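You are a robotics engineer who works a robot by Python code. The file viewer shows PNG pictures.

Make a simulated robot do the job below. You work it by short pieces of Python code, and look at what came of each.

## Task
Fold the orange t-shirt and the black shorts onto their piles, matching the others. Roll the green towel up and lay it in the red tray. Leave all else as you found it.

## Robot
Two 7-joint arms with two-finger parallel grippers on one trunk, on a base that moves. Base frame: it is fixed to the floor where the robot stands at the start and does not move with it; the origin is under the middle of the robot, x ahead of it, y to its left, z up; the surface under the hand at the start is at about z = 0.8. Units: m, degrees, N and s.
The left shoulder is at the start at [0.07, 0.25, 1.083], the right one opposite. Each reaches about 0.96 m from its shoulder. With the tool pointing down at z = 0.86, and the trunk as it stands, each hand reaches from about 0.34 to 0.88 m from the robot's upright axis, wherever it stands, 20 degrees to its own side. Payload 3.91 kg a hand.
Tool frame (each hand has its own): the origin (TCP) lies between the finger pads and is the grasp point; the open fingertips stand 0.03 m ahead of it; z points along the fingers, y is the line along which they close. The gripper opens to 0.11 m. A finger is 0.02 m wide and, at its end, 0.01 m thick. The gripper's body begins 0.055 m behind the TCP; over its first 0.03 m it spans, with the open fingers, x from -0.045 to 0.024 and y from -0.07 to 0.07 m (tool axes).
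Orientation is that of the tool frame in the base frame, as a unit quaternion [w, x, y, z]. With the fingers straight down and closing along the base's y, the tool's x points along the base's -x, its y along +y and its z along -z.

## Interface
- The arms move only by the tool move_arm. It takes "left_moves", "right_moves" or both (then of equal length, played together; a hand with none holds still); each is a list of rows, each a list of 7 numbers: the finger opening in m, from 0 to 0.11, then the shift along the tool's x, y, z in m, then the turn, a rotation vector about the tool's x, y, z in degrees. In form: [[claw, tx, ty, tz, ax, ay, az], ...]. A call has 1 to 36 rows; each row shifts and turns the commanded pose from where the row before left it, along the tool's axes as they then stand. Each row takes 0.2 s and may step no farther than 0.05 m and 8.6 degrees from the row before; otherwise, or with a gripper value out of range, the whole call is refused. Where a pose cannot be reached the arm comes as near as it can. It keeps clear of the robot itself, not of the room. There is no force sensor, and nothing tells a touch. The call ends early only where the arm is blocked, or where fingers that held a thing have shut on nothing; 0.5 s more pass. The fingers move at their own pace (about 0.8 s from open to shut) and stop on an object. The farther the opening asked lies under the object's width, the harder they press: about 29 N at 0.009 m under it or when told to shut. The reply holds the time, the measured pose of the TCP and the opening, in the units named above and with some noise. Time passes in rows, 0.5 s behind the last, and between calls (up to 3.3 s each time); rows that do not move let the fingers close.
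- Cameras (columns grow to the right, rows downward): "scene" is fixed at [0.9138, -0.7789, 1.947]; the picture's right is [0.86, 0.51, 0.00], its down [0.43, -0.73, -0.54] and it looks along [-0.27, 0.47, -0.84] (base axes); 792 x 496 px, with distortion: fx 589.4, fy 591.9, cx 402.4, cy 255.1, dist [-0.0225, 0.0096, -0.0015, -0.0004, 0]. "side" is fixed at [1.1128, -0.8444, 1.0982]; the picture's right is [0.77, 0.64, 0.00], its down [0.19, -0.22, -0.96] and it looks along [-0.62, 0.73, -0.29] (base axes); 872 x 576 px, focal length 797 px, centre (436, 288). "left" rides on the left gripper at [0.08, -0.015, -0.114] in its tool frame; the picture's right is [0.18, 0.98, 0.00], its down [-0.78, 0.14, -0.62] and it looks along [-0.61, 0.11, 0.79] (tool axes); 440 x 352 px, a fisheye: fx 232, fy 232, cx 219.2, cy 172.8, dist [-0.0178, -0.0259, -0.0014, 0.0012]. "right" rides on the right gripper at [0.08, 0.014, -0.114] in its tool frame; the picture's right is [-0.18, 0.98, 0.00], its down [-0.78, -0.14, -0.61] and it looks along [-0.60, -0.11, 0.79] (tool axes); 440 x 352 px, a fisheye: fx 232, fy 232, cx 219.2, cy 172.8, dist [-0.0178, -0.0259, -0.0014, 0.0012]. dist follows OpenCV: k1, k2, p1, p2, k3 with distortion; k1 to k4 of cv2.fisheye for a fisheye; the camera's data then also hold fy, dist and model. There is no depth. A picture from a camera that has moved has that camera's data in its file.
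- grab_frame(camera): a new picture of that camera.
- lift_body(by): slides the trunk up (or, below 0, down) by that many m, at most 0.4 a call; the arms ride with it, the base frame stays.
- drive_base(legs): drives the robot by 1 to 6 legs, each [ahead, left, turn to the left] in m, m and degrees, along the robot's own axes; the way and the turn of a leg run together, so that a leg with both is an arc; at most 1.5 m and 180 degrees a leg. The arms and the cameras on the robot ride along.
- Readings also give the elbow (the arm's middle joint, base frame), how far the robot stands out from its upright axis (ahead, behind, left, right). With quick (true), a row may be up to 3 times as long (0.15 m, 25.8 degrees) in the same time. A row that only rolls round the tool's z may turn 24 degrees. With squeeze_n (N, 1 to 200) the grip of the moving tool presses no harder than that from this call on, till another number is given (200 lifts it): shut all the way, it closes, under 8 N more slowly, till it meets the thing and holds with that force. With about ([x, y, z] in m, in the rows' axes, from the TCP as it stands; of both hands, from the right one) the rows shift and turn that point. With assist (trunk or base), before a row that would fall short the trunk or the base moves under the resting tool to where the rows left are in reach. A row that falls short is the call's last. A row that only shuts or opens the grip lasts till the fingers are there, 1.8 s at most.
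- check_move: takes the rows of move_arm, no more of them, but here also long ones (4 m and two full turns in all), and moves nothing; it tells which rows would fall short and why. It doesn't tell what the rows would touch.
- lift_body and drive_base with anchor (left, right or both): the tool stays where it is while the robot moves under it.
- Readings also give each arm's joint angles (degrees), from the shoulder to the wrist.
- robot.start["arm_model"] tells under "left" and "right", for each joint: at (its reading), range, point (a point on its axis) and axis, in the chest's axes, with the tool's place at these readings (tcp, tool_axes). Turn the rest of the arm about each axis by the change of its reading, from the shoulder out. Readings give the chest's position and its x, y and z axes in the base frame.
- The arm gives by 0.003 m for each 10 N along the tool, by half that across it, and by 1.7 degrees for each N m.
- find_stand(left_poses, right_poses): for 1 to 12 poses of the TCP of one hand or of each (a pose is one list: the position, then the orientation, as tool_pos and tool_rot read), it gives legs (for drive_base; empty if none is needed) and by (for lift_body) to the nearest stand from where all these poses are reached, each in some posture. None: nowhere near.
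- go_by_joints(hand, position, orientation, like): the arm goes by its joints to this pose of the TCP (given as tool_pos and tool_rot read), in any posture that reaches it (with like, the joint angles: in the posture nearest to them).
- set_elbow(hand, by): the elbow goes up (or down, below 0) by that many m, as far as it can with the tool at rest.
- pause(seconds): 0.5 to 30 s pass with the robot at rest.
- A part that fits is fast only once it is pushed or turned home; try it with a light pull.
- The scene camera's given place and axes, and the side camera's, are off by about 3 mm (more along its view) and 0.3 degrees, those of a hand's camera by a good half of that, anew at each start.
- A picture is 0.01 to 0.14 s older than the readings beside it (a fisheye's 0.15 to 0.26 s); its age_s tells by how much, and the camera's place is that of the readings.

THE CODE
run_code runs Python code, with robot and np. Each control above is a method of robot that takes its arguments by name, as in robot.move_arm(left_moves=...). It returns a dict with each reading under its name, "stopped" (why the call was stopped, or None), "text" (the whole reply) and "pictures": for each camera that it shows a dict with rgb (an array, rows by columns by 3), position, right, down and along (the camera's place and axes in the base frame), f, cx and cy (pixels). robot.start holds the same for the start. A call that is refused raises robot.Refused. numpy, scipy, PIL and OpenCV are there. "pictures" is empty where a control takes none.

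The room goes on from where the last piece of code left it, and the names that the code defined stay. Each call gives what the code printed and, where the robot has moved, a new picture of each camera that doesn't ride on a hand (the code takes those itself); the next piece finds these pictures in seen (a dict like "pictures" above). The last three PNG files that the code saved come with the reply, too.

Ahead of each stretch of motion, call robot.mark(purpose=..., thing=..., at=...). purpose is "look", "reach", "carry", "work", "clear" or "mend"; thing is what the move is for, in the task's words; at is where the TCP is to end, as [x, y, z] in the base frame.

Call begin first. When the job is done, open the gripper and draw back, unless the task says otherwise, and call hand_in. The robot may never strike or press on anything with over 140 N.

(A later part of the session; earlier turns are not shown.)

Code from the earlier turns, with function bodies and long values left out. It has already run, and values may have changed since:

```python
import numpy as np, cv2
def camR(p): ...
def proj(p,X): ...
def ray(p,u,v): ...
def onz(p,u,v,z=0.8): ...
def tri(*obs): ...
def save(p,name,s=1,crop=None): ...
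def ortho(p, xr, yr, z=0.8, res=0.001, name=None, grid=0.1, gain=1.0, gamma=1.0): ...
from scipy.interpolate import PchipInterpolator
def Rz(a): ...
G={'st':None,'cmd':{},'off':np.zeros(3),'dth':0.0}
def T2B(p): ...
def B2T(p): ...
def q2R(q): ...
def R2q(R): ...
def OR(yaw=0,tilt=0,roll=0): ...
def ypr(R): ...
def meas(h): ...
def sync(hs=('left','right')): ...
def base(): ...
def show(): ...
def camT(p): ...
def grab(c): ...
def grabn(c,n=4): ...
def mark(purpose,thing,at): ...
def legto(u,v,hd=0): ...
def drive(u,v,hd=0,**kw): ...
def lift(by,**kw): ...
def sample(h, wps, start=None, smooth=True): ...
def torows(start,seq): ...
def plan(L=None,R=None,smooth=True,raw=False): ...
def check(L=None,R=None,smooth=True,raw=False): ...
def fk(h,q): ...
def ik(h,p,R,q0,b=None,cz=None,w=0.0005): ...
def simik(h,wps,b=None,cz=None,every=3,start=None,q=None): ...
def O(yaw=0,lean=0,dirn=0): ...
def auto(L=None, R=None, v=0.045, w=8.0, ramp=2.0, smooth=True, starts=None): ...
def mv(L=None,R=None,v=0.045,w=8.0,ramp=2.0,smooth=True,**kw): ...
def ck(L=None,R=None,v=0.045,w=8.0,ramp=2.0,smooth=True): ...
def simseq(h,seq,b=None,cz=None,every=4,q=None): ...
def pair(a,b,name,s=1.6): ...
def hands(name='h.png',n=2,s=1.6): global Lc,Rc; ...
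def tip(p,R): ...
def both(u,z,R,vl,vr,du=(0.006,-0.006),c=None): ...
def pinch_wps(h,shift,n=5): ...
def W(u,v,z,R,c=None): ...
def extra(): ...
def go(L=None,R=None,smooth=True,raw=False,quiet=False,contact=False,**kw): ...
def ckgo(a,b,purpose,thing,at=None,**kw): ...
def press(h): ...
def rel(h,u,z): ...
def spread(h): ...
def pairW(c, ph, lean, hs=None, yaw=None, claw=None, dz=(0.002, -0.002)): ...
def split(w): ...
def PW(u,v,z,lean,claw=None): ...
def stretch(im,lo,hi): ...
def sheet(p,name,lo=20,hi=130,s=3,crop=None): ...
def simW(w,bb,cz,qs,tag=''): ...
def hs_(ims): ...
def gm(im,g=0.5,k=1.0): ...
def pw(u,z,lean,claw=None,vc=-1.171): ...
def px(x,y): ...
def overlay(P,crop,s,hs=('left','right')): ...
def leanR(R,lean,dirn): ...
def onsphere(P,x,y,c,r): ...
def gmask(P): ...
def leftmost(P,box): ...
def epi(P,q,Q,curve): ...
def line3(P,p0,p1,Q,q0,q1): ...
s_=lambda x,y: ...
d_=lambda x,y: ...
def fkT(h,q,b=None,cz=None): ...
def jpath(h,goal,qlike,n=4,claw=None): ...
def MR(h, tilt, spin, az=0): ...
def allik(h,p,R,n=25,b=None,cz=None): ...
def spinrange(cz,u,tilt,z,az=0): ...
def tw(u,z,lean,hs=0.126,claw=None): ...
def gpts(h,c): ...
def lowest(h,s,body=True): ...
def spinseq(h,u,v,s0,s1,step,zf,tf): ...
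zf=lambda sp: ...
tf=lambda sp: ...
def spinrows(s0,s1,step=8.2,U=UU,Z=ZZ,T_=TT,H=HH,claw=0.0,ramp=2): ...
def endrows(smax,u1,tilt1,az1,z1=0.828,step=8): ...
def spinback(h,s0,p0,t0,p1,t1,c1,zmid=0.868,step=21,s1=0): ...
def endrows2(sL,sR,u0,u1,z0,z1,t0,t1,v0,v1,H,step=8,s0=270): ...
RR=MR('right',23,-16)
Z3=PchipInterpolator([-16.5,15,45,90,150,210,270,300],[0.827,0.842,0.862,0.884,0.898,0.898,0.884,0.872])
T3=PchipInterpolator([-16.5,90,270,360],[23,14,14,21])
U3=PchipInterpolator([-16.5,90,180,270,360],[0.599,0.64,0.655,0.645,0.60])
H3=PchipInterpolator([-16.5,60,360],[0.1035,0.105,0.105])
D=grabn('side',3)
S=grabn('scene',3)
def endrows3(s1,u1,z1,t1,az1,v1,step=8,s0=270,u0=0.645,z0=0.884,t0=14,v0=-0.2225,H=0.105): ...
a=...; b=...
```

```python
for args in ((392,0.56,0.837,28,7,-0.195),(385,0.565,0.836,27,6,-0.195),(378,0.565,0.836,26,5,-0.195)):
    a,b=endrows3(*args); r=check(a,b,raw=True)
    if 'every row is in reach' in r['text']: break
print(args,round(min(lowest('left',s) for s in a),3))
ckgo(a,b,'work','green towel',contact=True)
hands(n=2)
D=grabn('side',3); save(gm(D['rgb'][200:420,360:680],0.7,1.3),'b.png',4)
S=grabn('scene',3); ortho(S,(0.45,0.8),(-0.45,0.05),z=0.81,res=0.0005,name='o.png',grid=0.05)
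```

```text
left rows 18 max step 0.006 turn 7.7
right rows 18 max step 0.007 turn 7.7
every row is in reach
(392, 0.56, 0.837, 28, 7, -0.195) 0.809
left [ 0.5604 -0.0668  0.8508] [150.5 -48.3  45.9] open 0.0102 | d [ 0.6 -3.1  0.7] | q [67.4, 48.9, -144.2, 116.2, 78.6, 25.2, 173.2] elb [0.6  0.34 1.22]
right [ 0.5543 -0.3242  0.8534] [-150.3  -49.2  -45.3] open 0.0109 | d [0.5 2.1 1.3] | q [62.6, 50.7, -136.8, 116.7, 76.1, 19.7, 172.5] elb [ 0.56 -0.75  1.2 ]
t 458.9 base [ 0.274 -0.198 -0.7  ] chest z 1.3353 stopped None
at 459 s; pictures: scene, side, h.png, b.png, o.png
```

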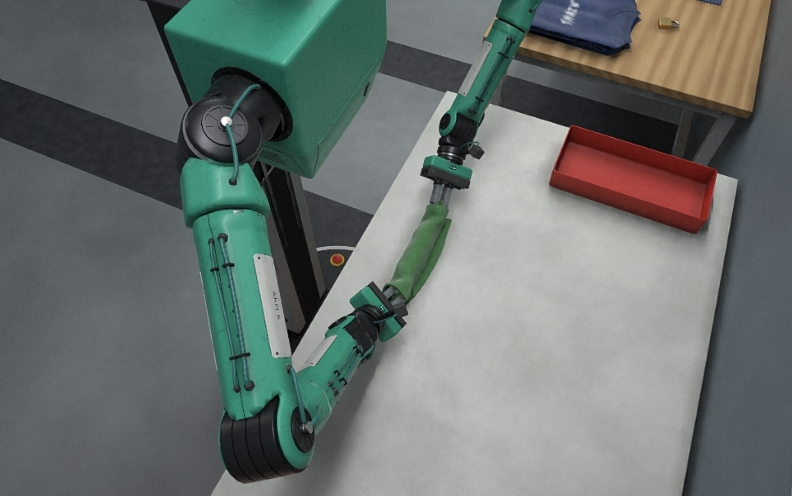

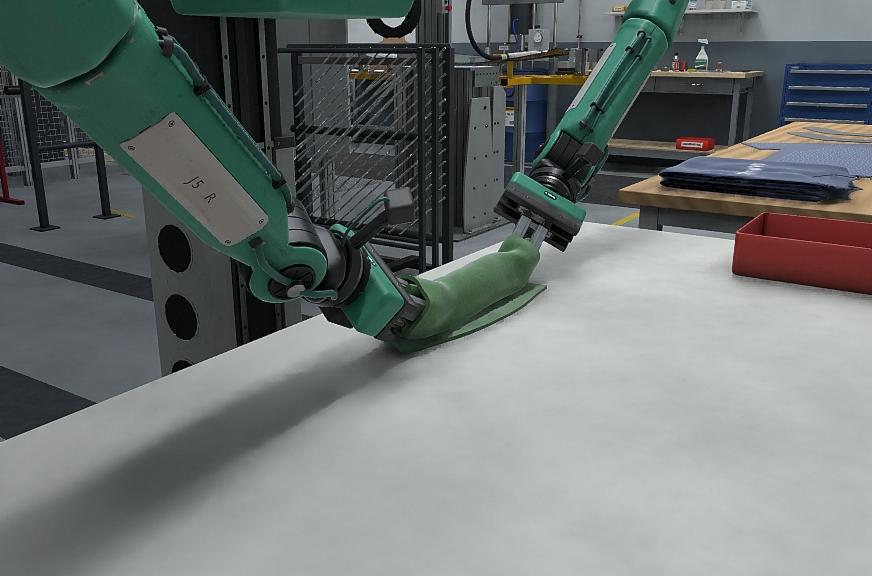

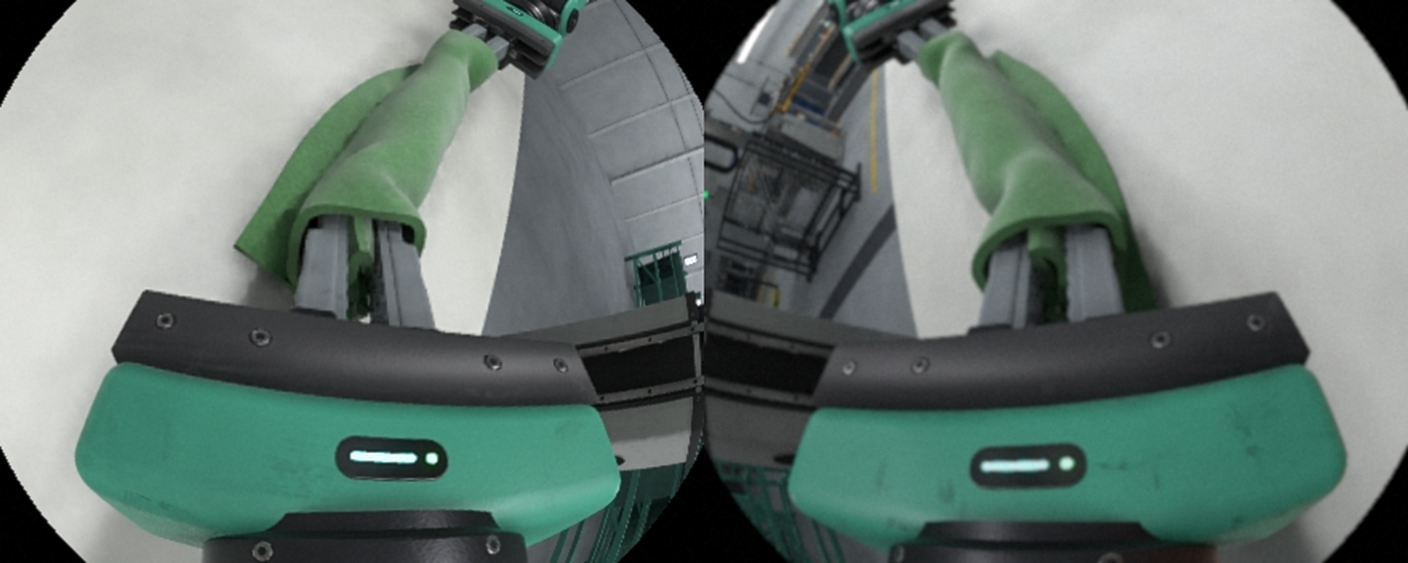

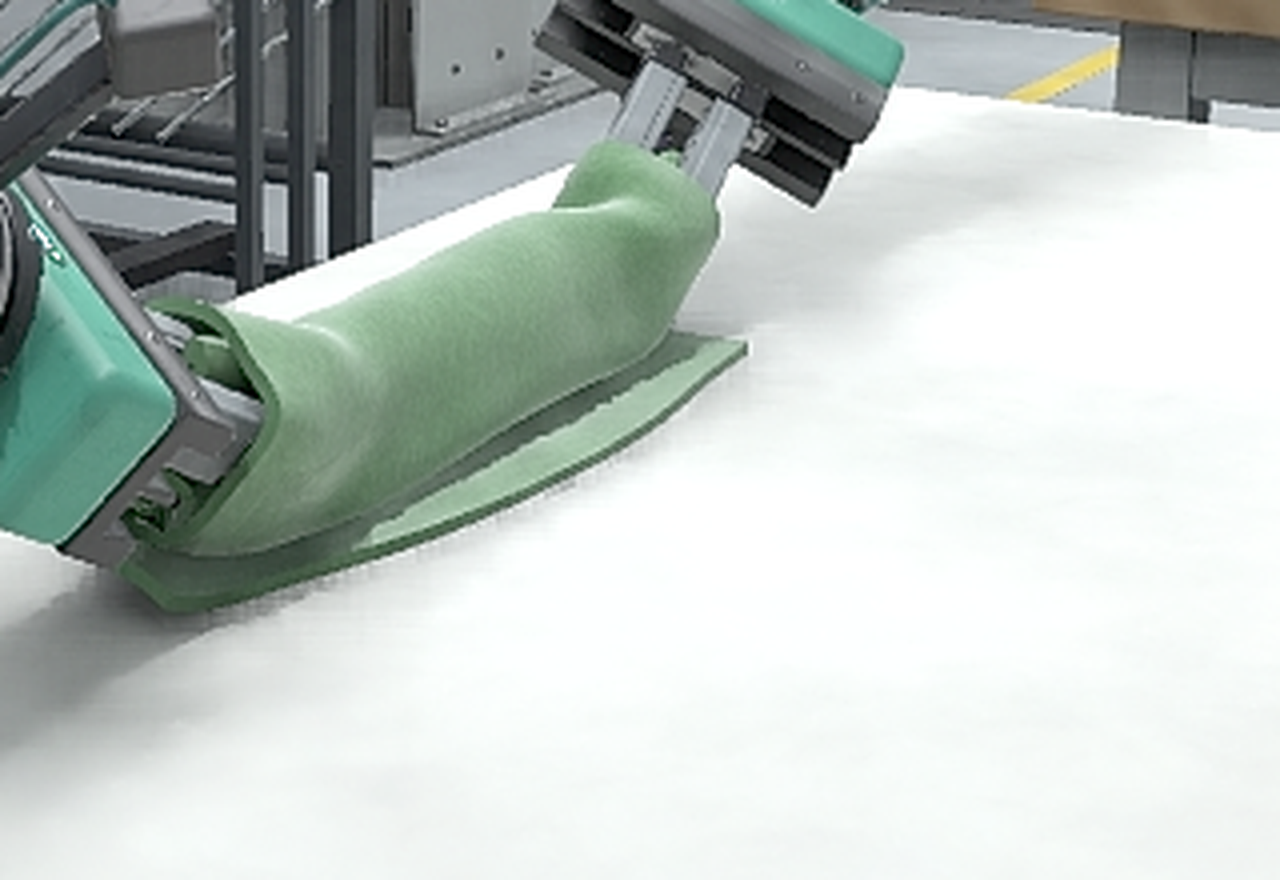

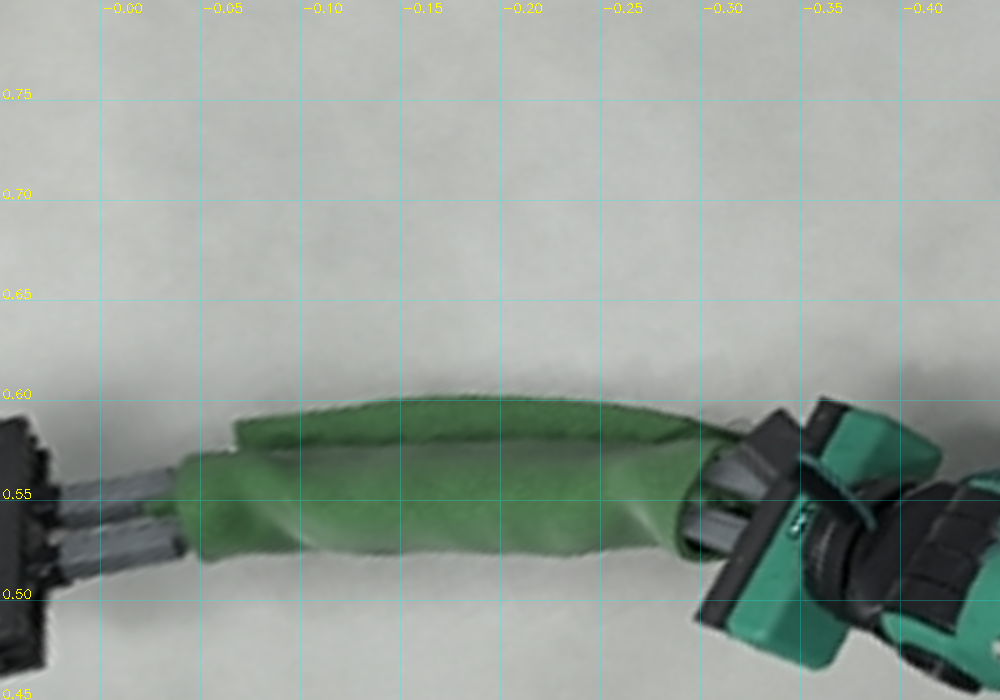

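```python
pl=G['cmd']['left'][0]; pr=G['cmd']['right'][0]
a=sample('left',[(2,pl,None,0.017),(2,)+W(0.561,-0.070,0.839,MR('left',28,387,6),0.017),(3,)+W(0.558,-0.018,0.848,MR('left',29,374,4),0.017)])
b=sample('right',[(2,pr,None,0.017),(2,)+W(0.555,-0.320,0.841,MR('right',28,387,6),0.017),(3,)+W(0.552,-0.378,0.852,MR('right',29,372,4),0.017)])
ckgo(a,b,'clear','green towel',contact=True)
hands(n=3,s=2)
D=grabn('side',3); save(gm(D['rgb'][200:420,340:660],0.7,1.3),'b.png',4)
S=grabn('scene',3); ortho(S,(0.45,0.8),(-0.45,0.05),z=0.825,res=0.0005,name='o.png',grid=0.05)
```

```text
NOT MOVED: left rows 7 max step 0.021 turn 4.7
right rows 7 max step 0.024 turn 5.4
left hand would fall short: row 6, 7 (row 6: joint 3, 7 at its end (1 is at the shoulder); short by 0.019 m and 5.0 degrees; another posture of the arm reaches the last pose; with assist the robot looks for a place from which the rows are in reach)
right hand would fall short: row 7 (row 7: joint 3, 7 at its end (1 is at the shoulder); short by 0.025 m and 5.0 degrees; another posture of the arm reaches the last pose; with assist the robot looks for a place from which the rows are in reach)
at 459 s; pictures: scene, side, h.png, b.png, o.png
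```

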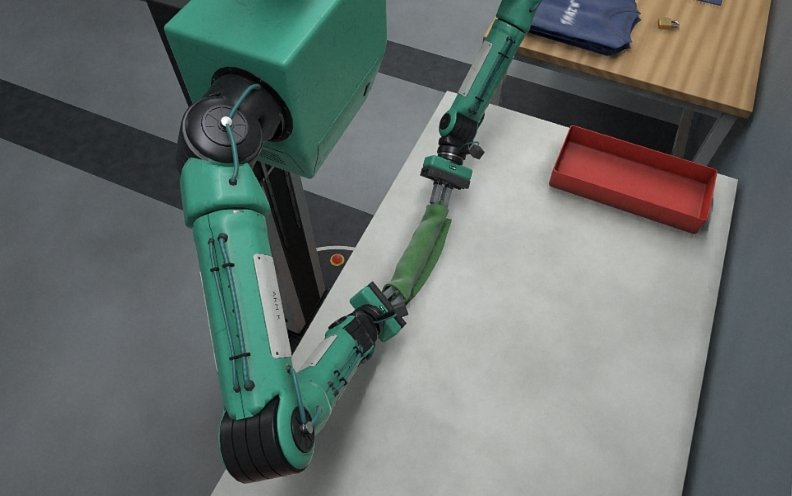

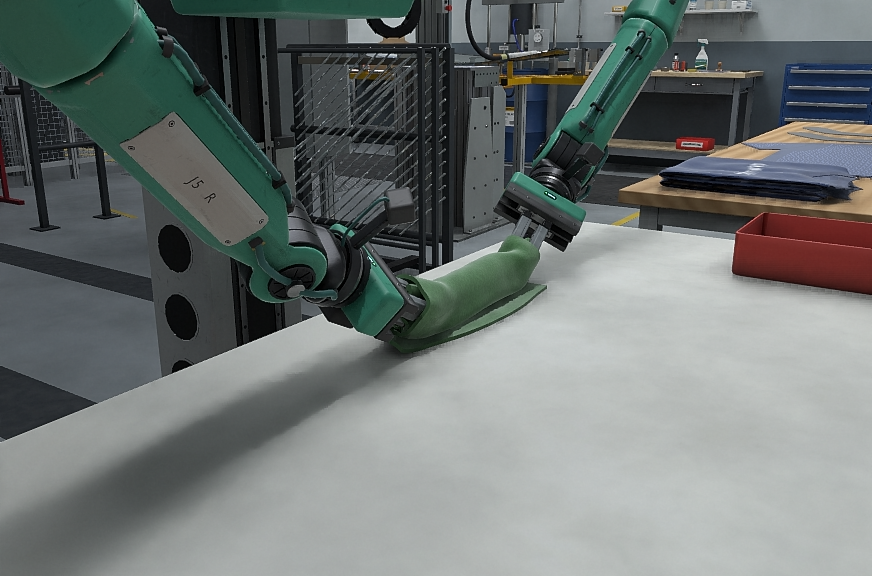

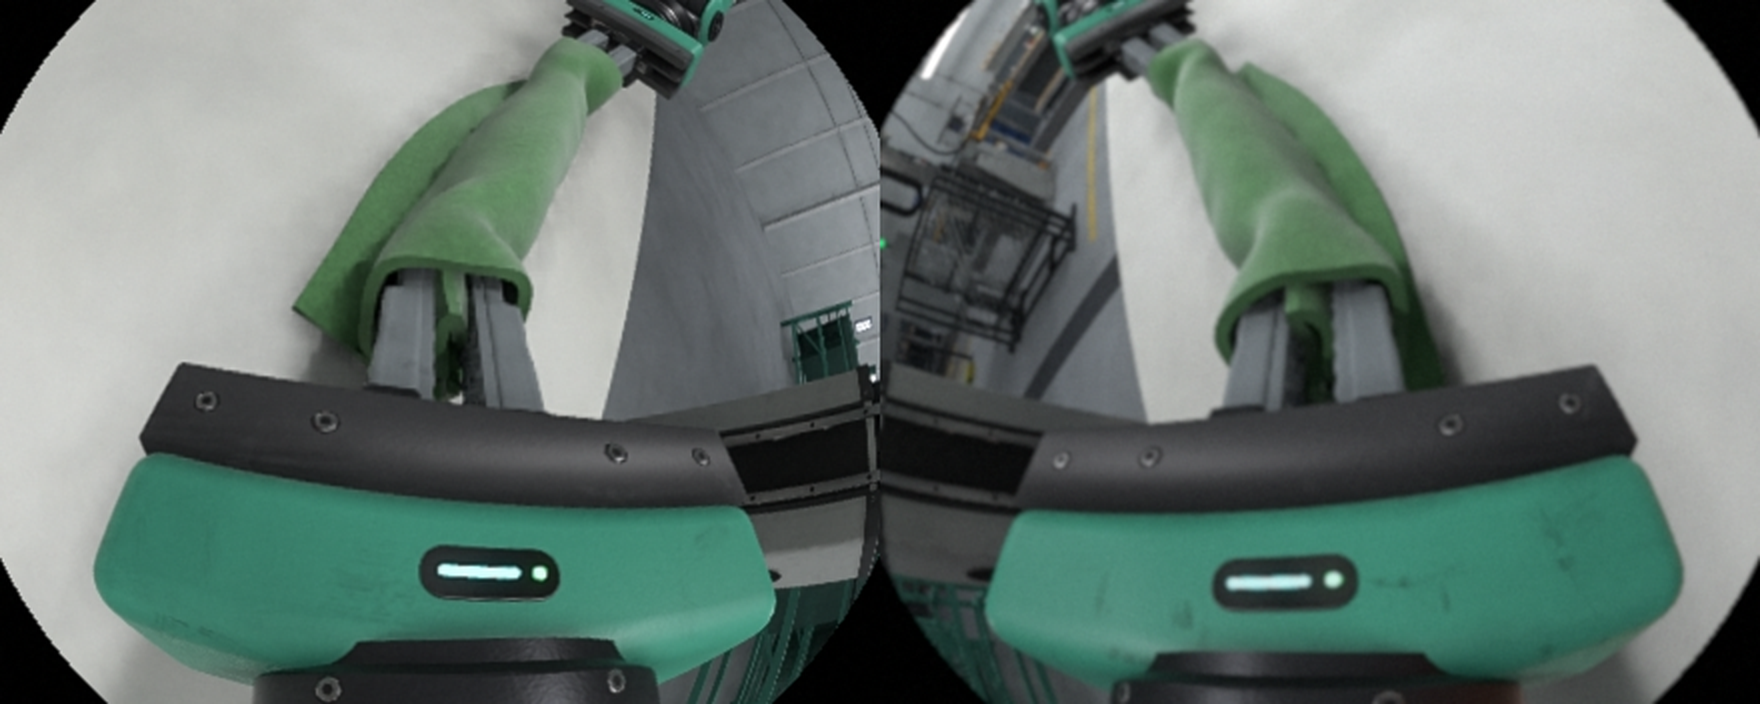

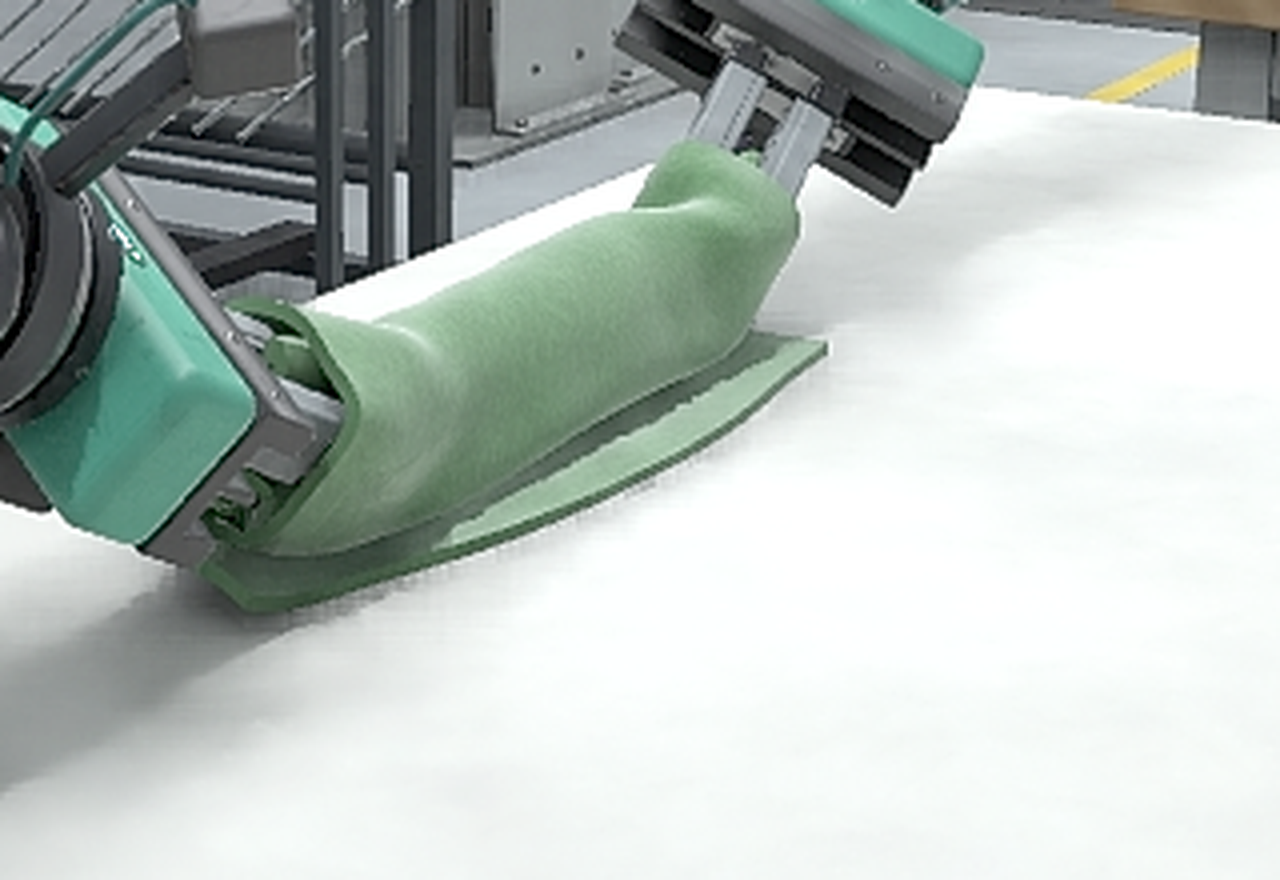

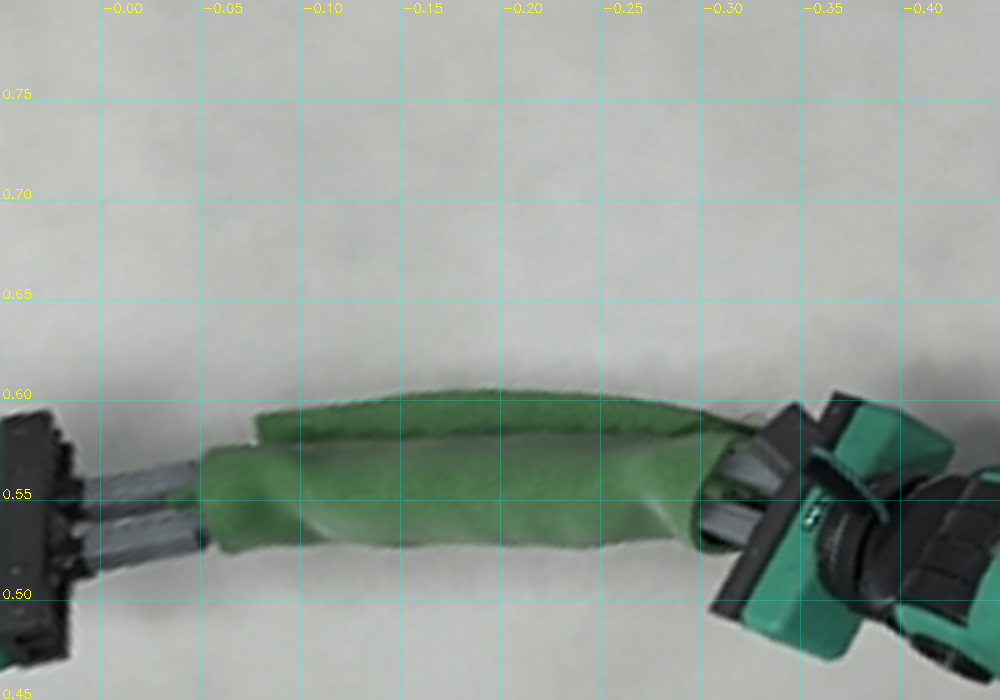

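```python
for az,tl,s1,s2 in ((10,31,388,378),(12,33,386,372),(14,35,384,366)):
    a=sample('left',[(2,pl,None,0.017),(2,)+W(0.561,-0.070,0.839,MR('left',(28+tl)/2,s1,(7+az)/2+1),0.017),(4,)+W(0.555,-0.018,0.85,MR('left',tl,s2,az),0.017)])
    b=sample('right',[(2,pr,None,0.017),(2,)+W(0.555,-0.320,0.841,MR('right',(28+tl)/2,s1,(7+az)/2+1),0.017),(4,)+W(0.549,-0.378,0.854,MR('right',tl,s2-2,az),0.017)])
    r=check(a,b,raw=True)
    if 'every row is in reach' in r['text']: break
if ckgo(a,b,'clear','green towel',contact=True):
    hands(n=3,s=2)
    D=grabn('side',3); save(gm(D['rgb'][200:420,340:660],0.7,1.3),'b.png',4)
    S=grabn('scene',3); ortho(S,(0.45,0.8),(-0.45,0.05),z=0.825,res=0.0005,name='o.png',grid=0.05)
```

```text
left rows 8 max step 0.015 turn 2.5
right rows 8 max step 0.017 turn 3.0
every row is in reach
left [0.5494 0.0069 0.8658] [132.6 -54.2  27.6] open 0.0167 | d [-1.2 -0.5  0.3] | q [70.2, 62.7, -145.8, 119.4, 63.2, 20.7, 169.7] elb [0.53 0.4  1.25]
right [ 0.544  -0.4031  0.8702] [-129.4  -55.9  -24.7] open 0.0175 | d [-0.5  0.2  0.7] | q [70.6, 61.9, -145.5, 119.8, 62.4, 20.1, 167.9] elb [ 0.52 -0.8   1.25]
t 461.1 base [ 0.274 -0.198 -0.7  ] chest z 1.3348 stopped None
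at 461 s; pictures: scene, side, h.png, b.png, o.png
```

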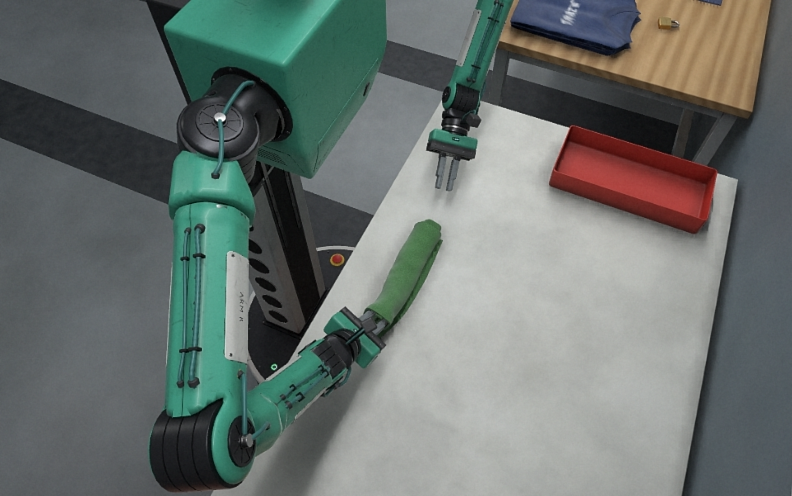

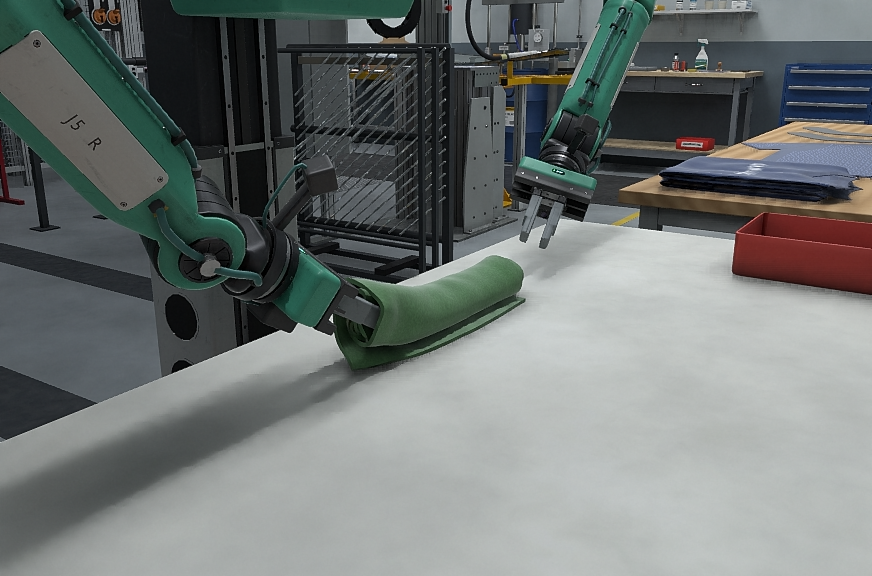

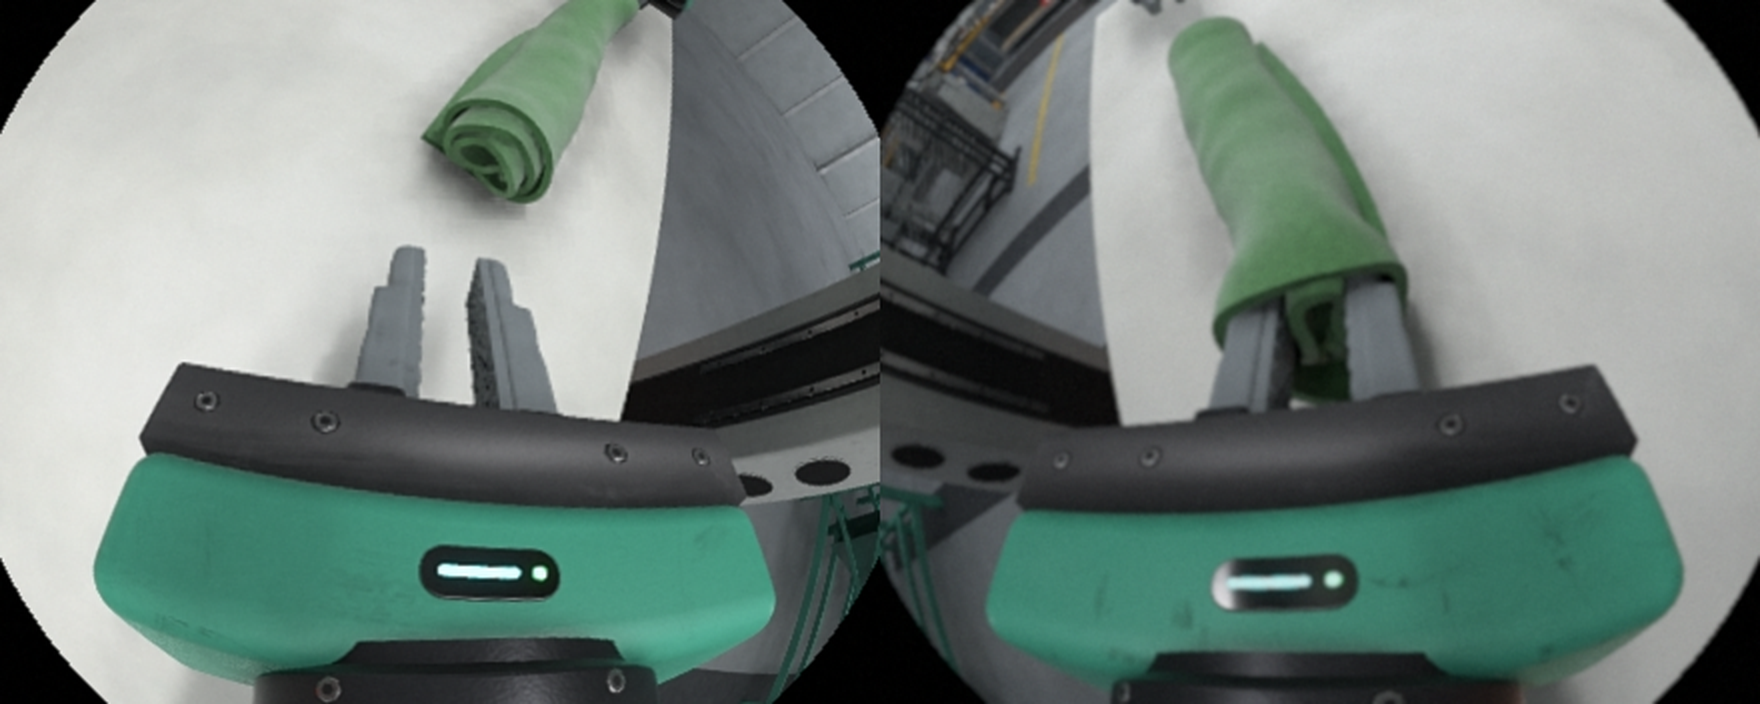

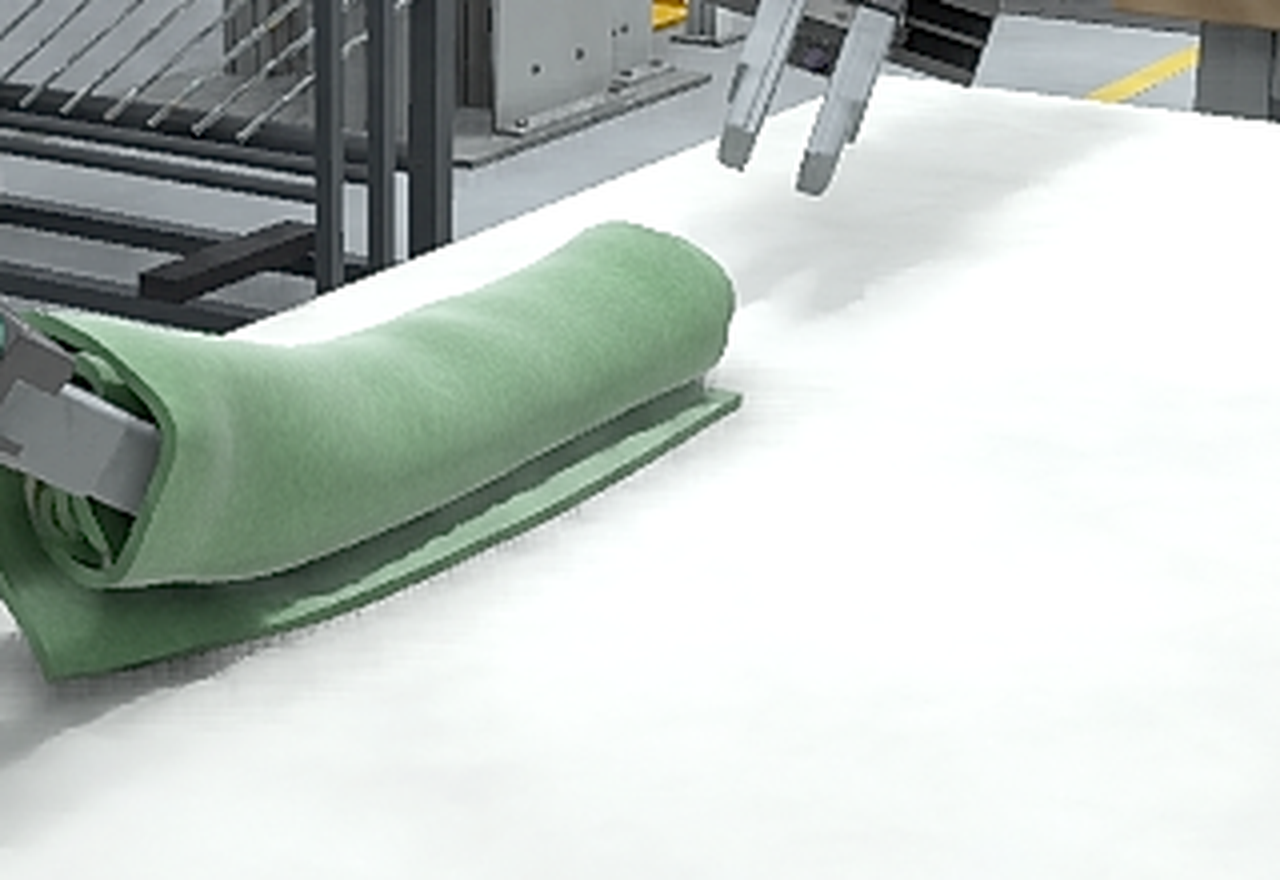

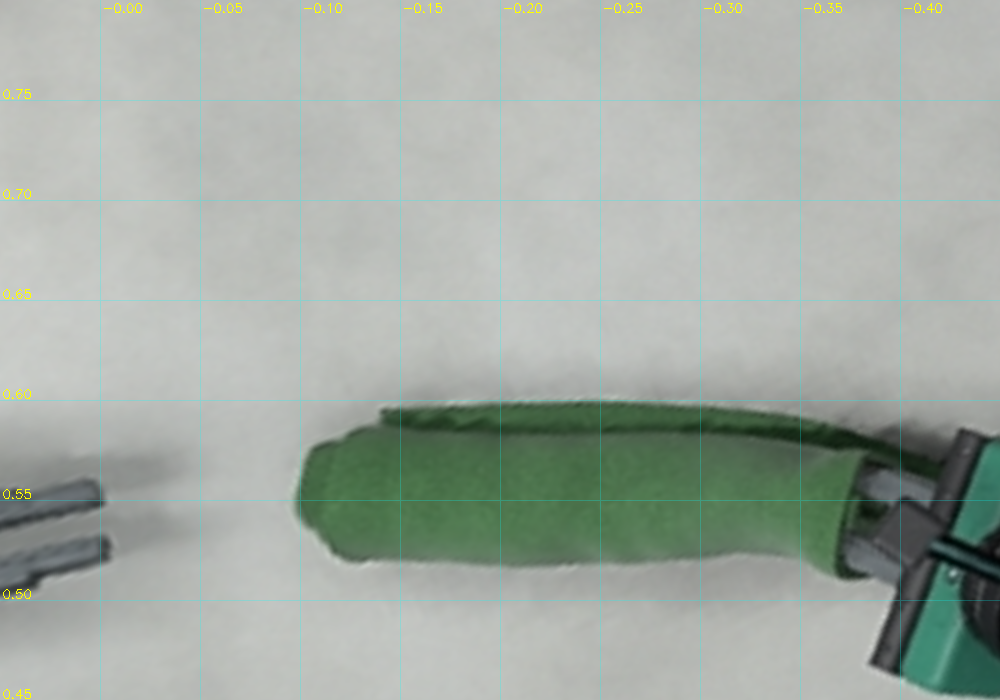

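```python
import inspect
S=grabn('scene',4); D=grabn('side',4)
save(gm(S['rgb'],0.8,1.1),'s.png',1.5)
save(gm(D['rgb'],0.8,1.1),'d.png',1.4)
show()
print(G.keys())
```

```text
left [0.5494 0.0069 0.8658] [132.6 -54.2  27.6] open 0.0167 | d [-1.2 -0.5  0.3] | q [70.2, 62.7, -145.8, 119.4, 63.2, 20.7, 169.7] elb [0.53 0.4  1.25]
right [ 0.544  -0.4031  0.8702] [-129.4  -55.9  -24.7] open 0.0175 | d [-0.5  0.2  0.7] | q [70.6, 61.9, -145.5, 119.8, 62.4, 20.1, 167.9] elb [ 0.52 -0.8   1.25]
t 461.1 base [ 0.274 -0.198 -0.7  ] chest z 1.3348 stopped None
dict_keys(['st', 'cmd', 'off', 'dth'])
at 461 s; pictures: s.png, d.png
```

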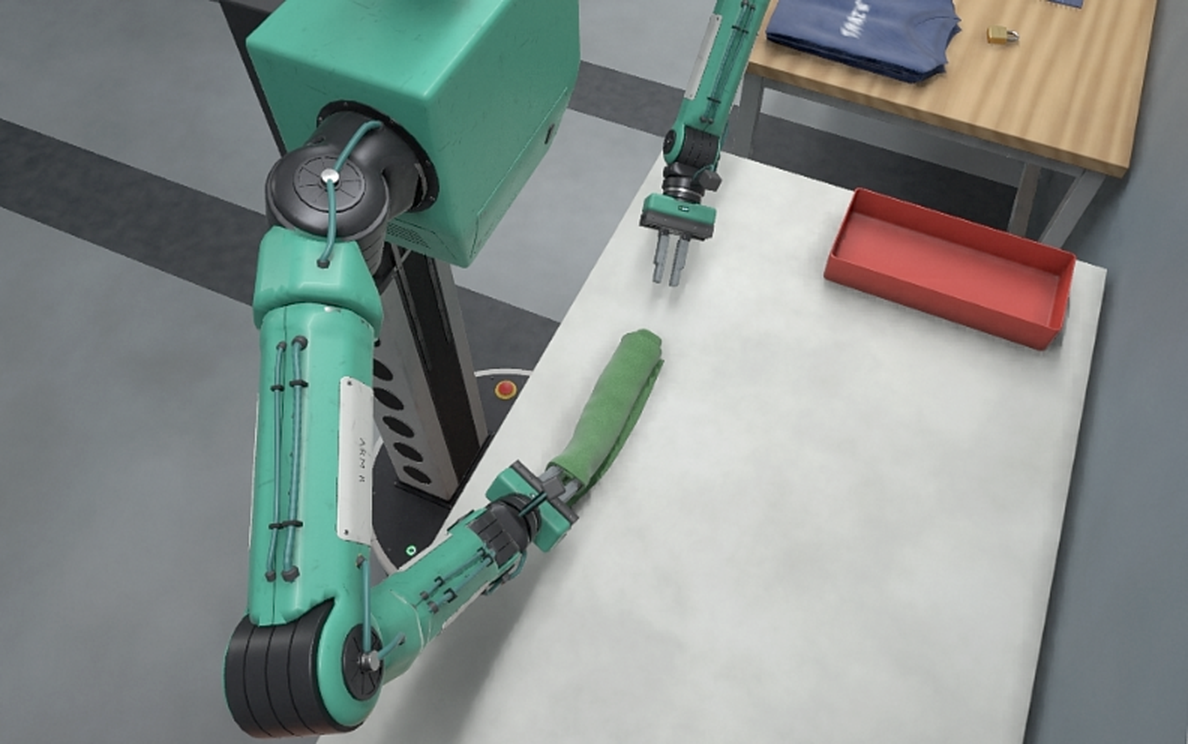

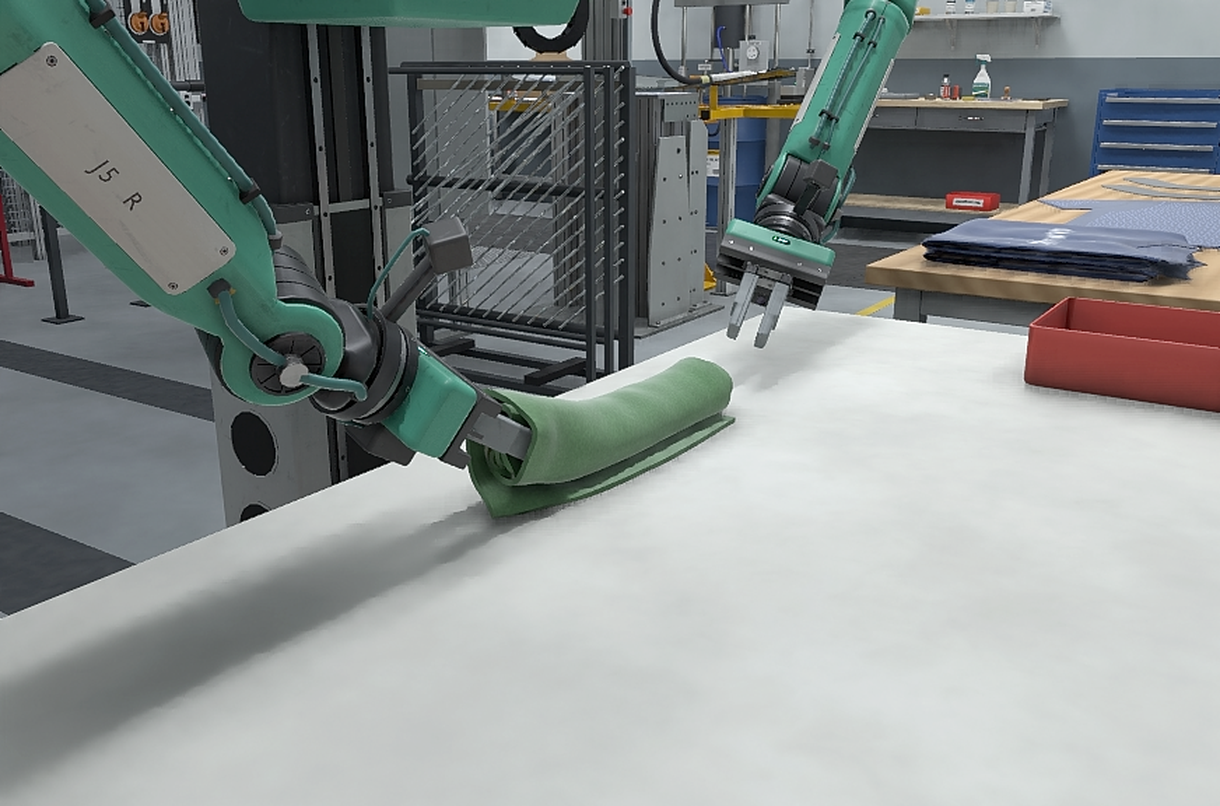

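```python
from PIL import Image
im=gm(D['rgb'],0.8,1.1)
save(im[230:400,290:560],'d.png',4.5)
Lc,Rc=hands()
ortho(S,(0.40,0.75),(-0.55,0.05),z=0.83,res=0.0006,grid=0.05,name='o.png')
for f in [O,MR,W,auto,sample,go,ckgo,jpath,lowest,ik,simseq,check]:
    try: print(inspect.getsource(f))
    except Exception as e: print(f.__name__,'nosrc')
print(G['cmd'])
```

```text
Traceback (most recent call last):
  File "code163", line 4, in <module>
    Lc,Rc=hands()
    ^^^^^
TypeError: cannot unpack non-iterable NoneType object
at 461 s; pictures: d.png, h.png
```

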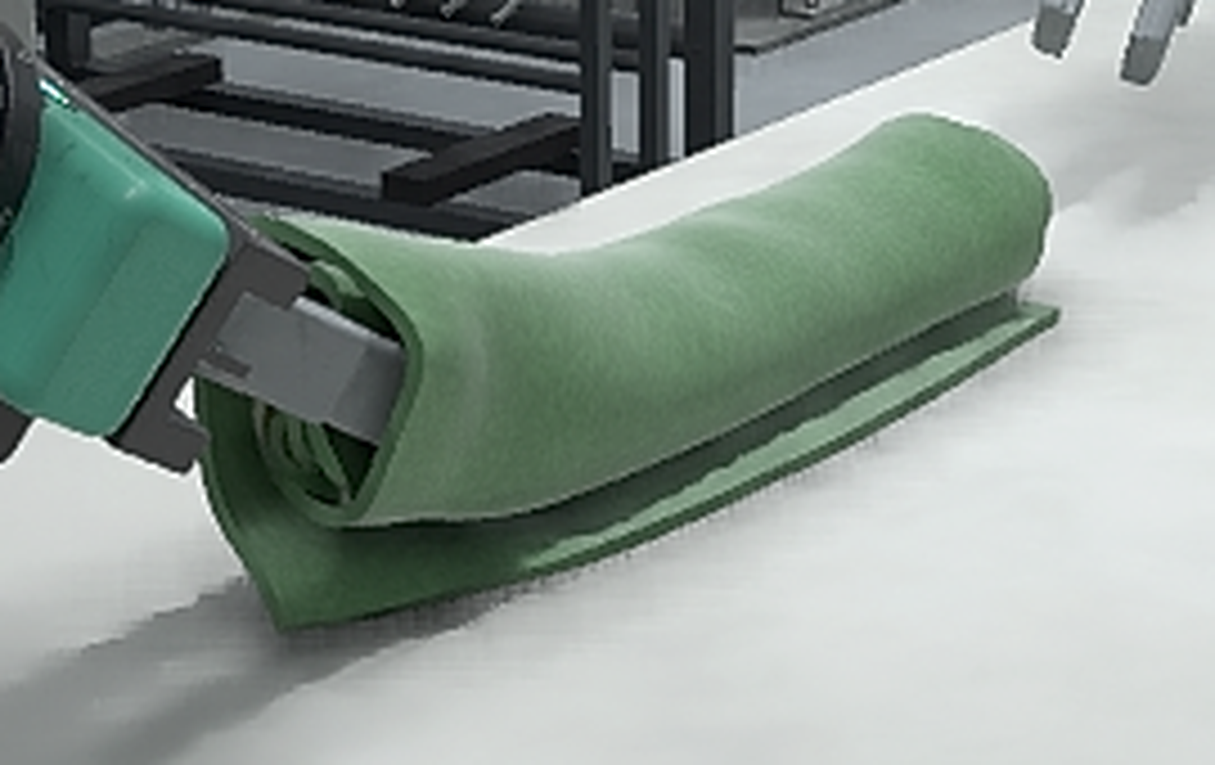

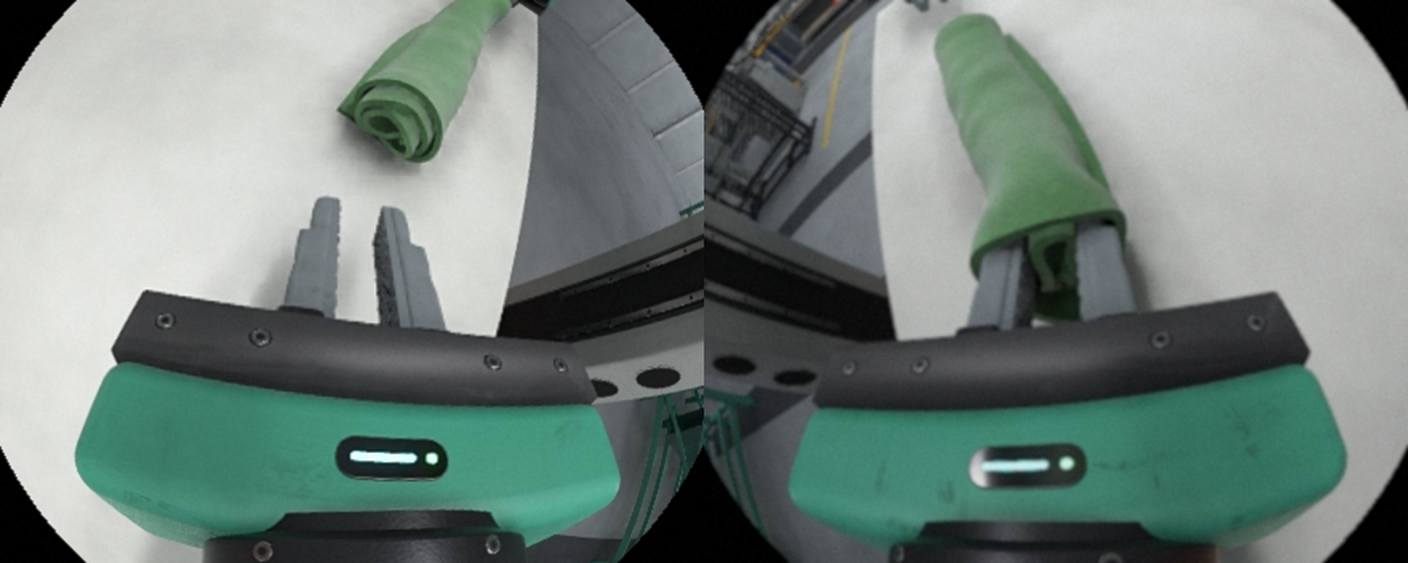

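```python
ortho(S,(0.40,0.75),(-0.55,0.05),z=0.83,res=0.0006,grid=0.05,name='o.png')
np.set_printoptions(precision=4,suppress=True)
print(G['cmd']); print(G['off'],G['dth'])
print(W(0.5,0,0.85,O(0),0.05))
print(O(90),O(-90),O(90,20,0))
a,b=auto([W(0.556,-0.1,0.9,MR('left',40,378,10),0.05)],None)
print(type(a),len(a),a[0],b)
print(G['st'].keys())
print(ik('left',np.array([0.556,-0.25,0.85]),O(90,20,0),np.array([70,63,-146,119,63,21,170.])))
am=robot.start['arm_model']['left']
print([ (j['range']) for j in (am['joints'] if 'joints' in am else [])], am.keys())
```

```text
{'left': [array([0.5505, 0.0073, 0.8655]), array([[ 0.3894, -0.909 ,  0.1488],
       [-0.4287, -0.3219, -0.8441],
       [ 0.8152,  0.2649, -0.515 ]]), 0.017], 'right': [array([ 0.5445, -0.4033,  0.8695]), array([[ 0.3574,  0.922 ,  0.1488],
       [ 0.4397, -0.3067,  0.8441],
       [ 0.824 , -0.2363, -0.515 ]]), 0.017]}
[0. 0. 0.] 0.0
(array([0.5 , 0.  , 0.88]), array([[-1.,  0.,  0.],
       [ 0.,  1.,  0.],
       [ 0.,  0., -1.]]), 0.05)
[[-0. -1.  0.]
 [-1.  0.  0.]
 [ 0.  0. -1.]] [[-0.  1.  0.]
 [ 1.  0.  0.]
 [ 0.  0. -1.]] [[-0.     -0.9397  0.342 ]
 [-1.      0.      0.    ]
 [-0.     -0.342  -0.9397]]
<class 'list'> 4 (array([ 0.5508, -0.0057,  0.8737]), array([[ 0.3928, -0.9079,  0.1466],
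       [-0.448 , -0.3281, -0.8316],
       [ 0.8031,  0.261 , -0.5356]]), 0.022076923076923136) None
dict_keys(['stopped', 'text', 'time_s', 'left_tool_pos', 'left_tool_rot', 'left_opening', 'left_joint angles', 'left_elbow', 'right_tool_pos', 'right_tool_rot', 'right_opening', 'right_joint angles', 'right_elbow', "left joints allow a turn about the tool's z of", "right joints allow a turn about the tool's z of", 'trunk travel left (down, up)', 'robot x, y, heading', 'stands out', 'chest position', 'chest axes', 'pictures'])
(array([  14.5224,   11.4215,  -79.8808,  113.9572,   -3.3174, -102.0343,
        170.    ]), np.float64(6.570789194152777e-05), np.float64(0.048390866571733186), array([0.4485, 0.1109, 0.953 ]))
[] dict_keys(['at', 'range', 'point', 'axis', 'slides', 'tcp', 'tool_axes'])
at 461 s; pictures: o.png
```

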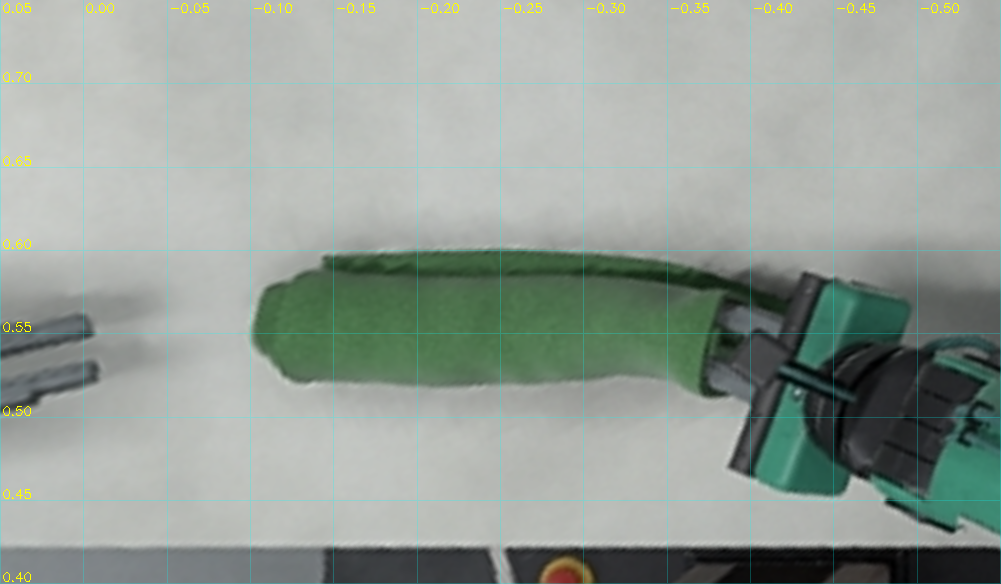

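```python
print(np.array(am['range']))
qL=np.array(G['st']['left_joint angles']); print(qL)
from scipy.spatial.transform import Rotation as Rot
for yaw in (90,80,-90):
    for q0 in (qL, np.array([14,11,-80,114,-3,-102,170 if yaw>0 else -10.])):
        w=W(0.558,-0.25,0.82,O(yaw,20,0),0.085)
        r=ik('left',w[0],w[1],q0); print(yaw,np.round(r[0]),round(r[1],4),round(r[2],2),r[3])
for yaw,ln,dn in ((0,10,90),(0,10,-90),(180,10,90)):
    for q0 in (np.array([14,11,-80,114,-3,-102,80.]),np.array([14,11,-80,114,-3,-102,-80.])):
        w=W(0.952,0.221,0.82,O(yaw,ln,dn),0.085)
        r=ik('left',w[0],w[1],q0); print('tray',yaw,np.round(r[0]),round(r[1],4),round(r[2],2),r[3])
for yaw in (90,):
    wps=[W(0.556,-0.10,0.93,Rot.from_rotvec(0.45*Rot.from_matrix(O(yaw,20,0)@G['cmd']['left'][1].T).as_rotvec()).as_matrix()@G['cmd']['left'][1],0.06),
         W(0.535,-0.25,0.895,O(yaw,20,0),0.09)]
    a,b=auto(wps,None)
    print(len(a)); 
    print(simseq('left',a))
    print(check(a,None,raw=True))
```

```text
[[ -66.  170.]
 [ -23.  147.]
 [-147.  147.]
 [   2.  144.]
 [-164.  164.]
 [-115.  115.]
 [-172.  172.]]
[  70.2   62.7 -145.8  119.4   63.2   20.7  169.7]
90 [  13.   11.  -80.  114.   -5. -102.  170.] 0.0001 0.05 [0.4408 0.1109 0.951 ]
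90 [  13.   11.  -80.  114.   -5. -102.  170.] 0.0 0.0 [0.4405 0.1107 0.9509]
80 [  23.   12.  -89.  114.    3. -102.  170.] 0.0001 0.05 [0.4982 0.116  0.9711]
80 [  17.   12.  -83.  114.   -2. -102.  164.] 0.0 0.0 [0.4616 0.1136 0.9573]
-90 [ -3.   7. -66. 114. 162.  99. 152.] 0.0001 0.06 [0.3361 0.0798 0.9356]
-90 [  14.   11.  -81.  114.   -4. -102.   -9.] 0.0 0.0 [0.4435 0.1112 0.9517]
tray 0 [ 43.  34. -46.  60.  42. -85.  16.] 0.0001 0.03 [0.591  0.2607 1.0986]
tray 0 [ 35.  20. -12.  60.  13. -93.   0.] 0.0 0.02 [0.5774 0.1803 1.036 ]
tray 0 [ 41.  33. -32.  54.  55. -84.   1.] 0.0001 0.04 [0.5811 0.2613 1.0892]
tray 0 [ 36.  22.  -6.  54.  31. -92.  -8.] 0.0 0.02 [0.5823 0.2005 1.0495]
tray 180 [ 34.  10.   6.  60.  -5. -94. 170.] 0.0001 0.03 [0.5827 0.1222 1.0214]
tray 180 [  45.   35.  -49.   60.   44.  -84. -163.] 0.0001 0.03 [0.5933 0.2654 1.1054]
10
left 4 [ 0.55 -0.07  0.95] q [ -3.  56. -47. 142.  38. -57. 170.] err 0.002 0.4 elb [0.35 0.37 1.1 ]
left 5 [ 0.55 -0.1   0.95] q [  1.  45. -50. 142.  31. -72. 170.] err 0.009 1.2 elb [0.37 0.33 1.04]
left 6 [ 0.55 -0.13  0.95] q [  4.  35. -56. 142.  20. -87. 170.] err 0.005 0.5 elb [0.38 0.27 1.  ]
left 8 [ 0.54 -0.2   0.94] q [  10.   18.  -72.  135.    2. -108.  169.] err 0.000 0.0 elb [0.42 0.16 0.96]
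left 10 [ 0.52 -0.25  0.92] q [   3.    5.  -72.  124.  -16. -113.  156.] err 0.000 0.0 elb [0.37 0.07 0.94]
[   2.9123    5.423   -72.2777  123.9258  -15.8114 -113.      156.1611]
left rows 10 max step 0.038 turn 8.0
left hand would fall short: row 4, 5, 6, 7, 8, 9, 10 (row 4: joint 3, 5 at its end (1 is at the shoulder); short by 0.031 m and 8.0 degrees; another posture of the arm reaches the last pose; with assist the robot looks for a place from which the rows are in reach)
{'stopped': None, 'text': 'left hand would fall short: row 4, 5, 6, 7, 8, 9, 10 (row 4: joint 3, 5 at its end (1 is at the shoulder); short by 0.031 m and 8.0 degrees; another posture of the arm reaches the last pose; with assist the robot looks for a place from which the rows are in reach)', 'left hand would fall short': 'row 4, 5, 6, 7, 8, 9, 10 (row 4: joint 3, 5 at its end (1 is at the shoulder); short by 0.031 m and 8.0 degrees; another posture of the arm reaches the last pose; with assist the robot looks for a place from which the rows are in reach)', 'pictures': {}}
at 461 s; pictures: scene, side
```

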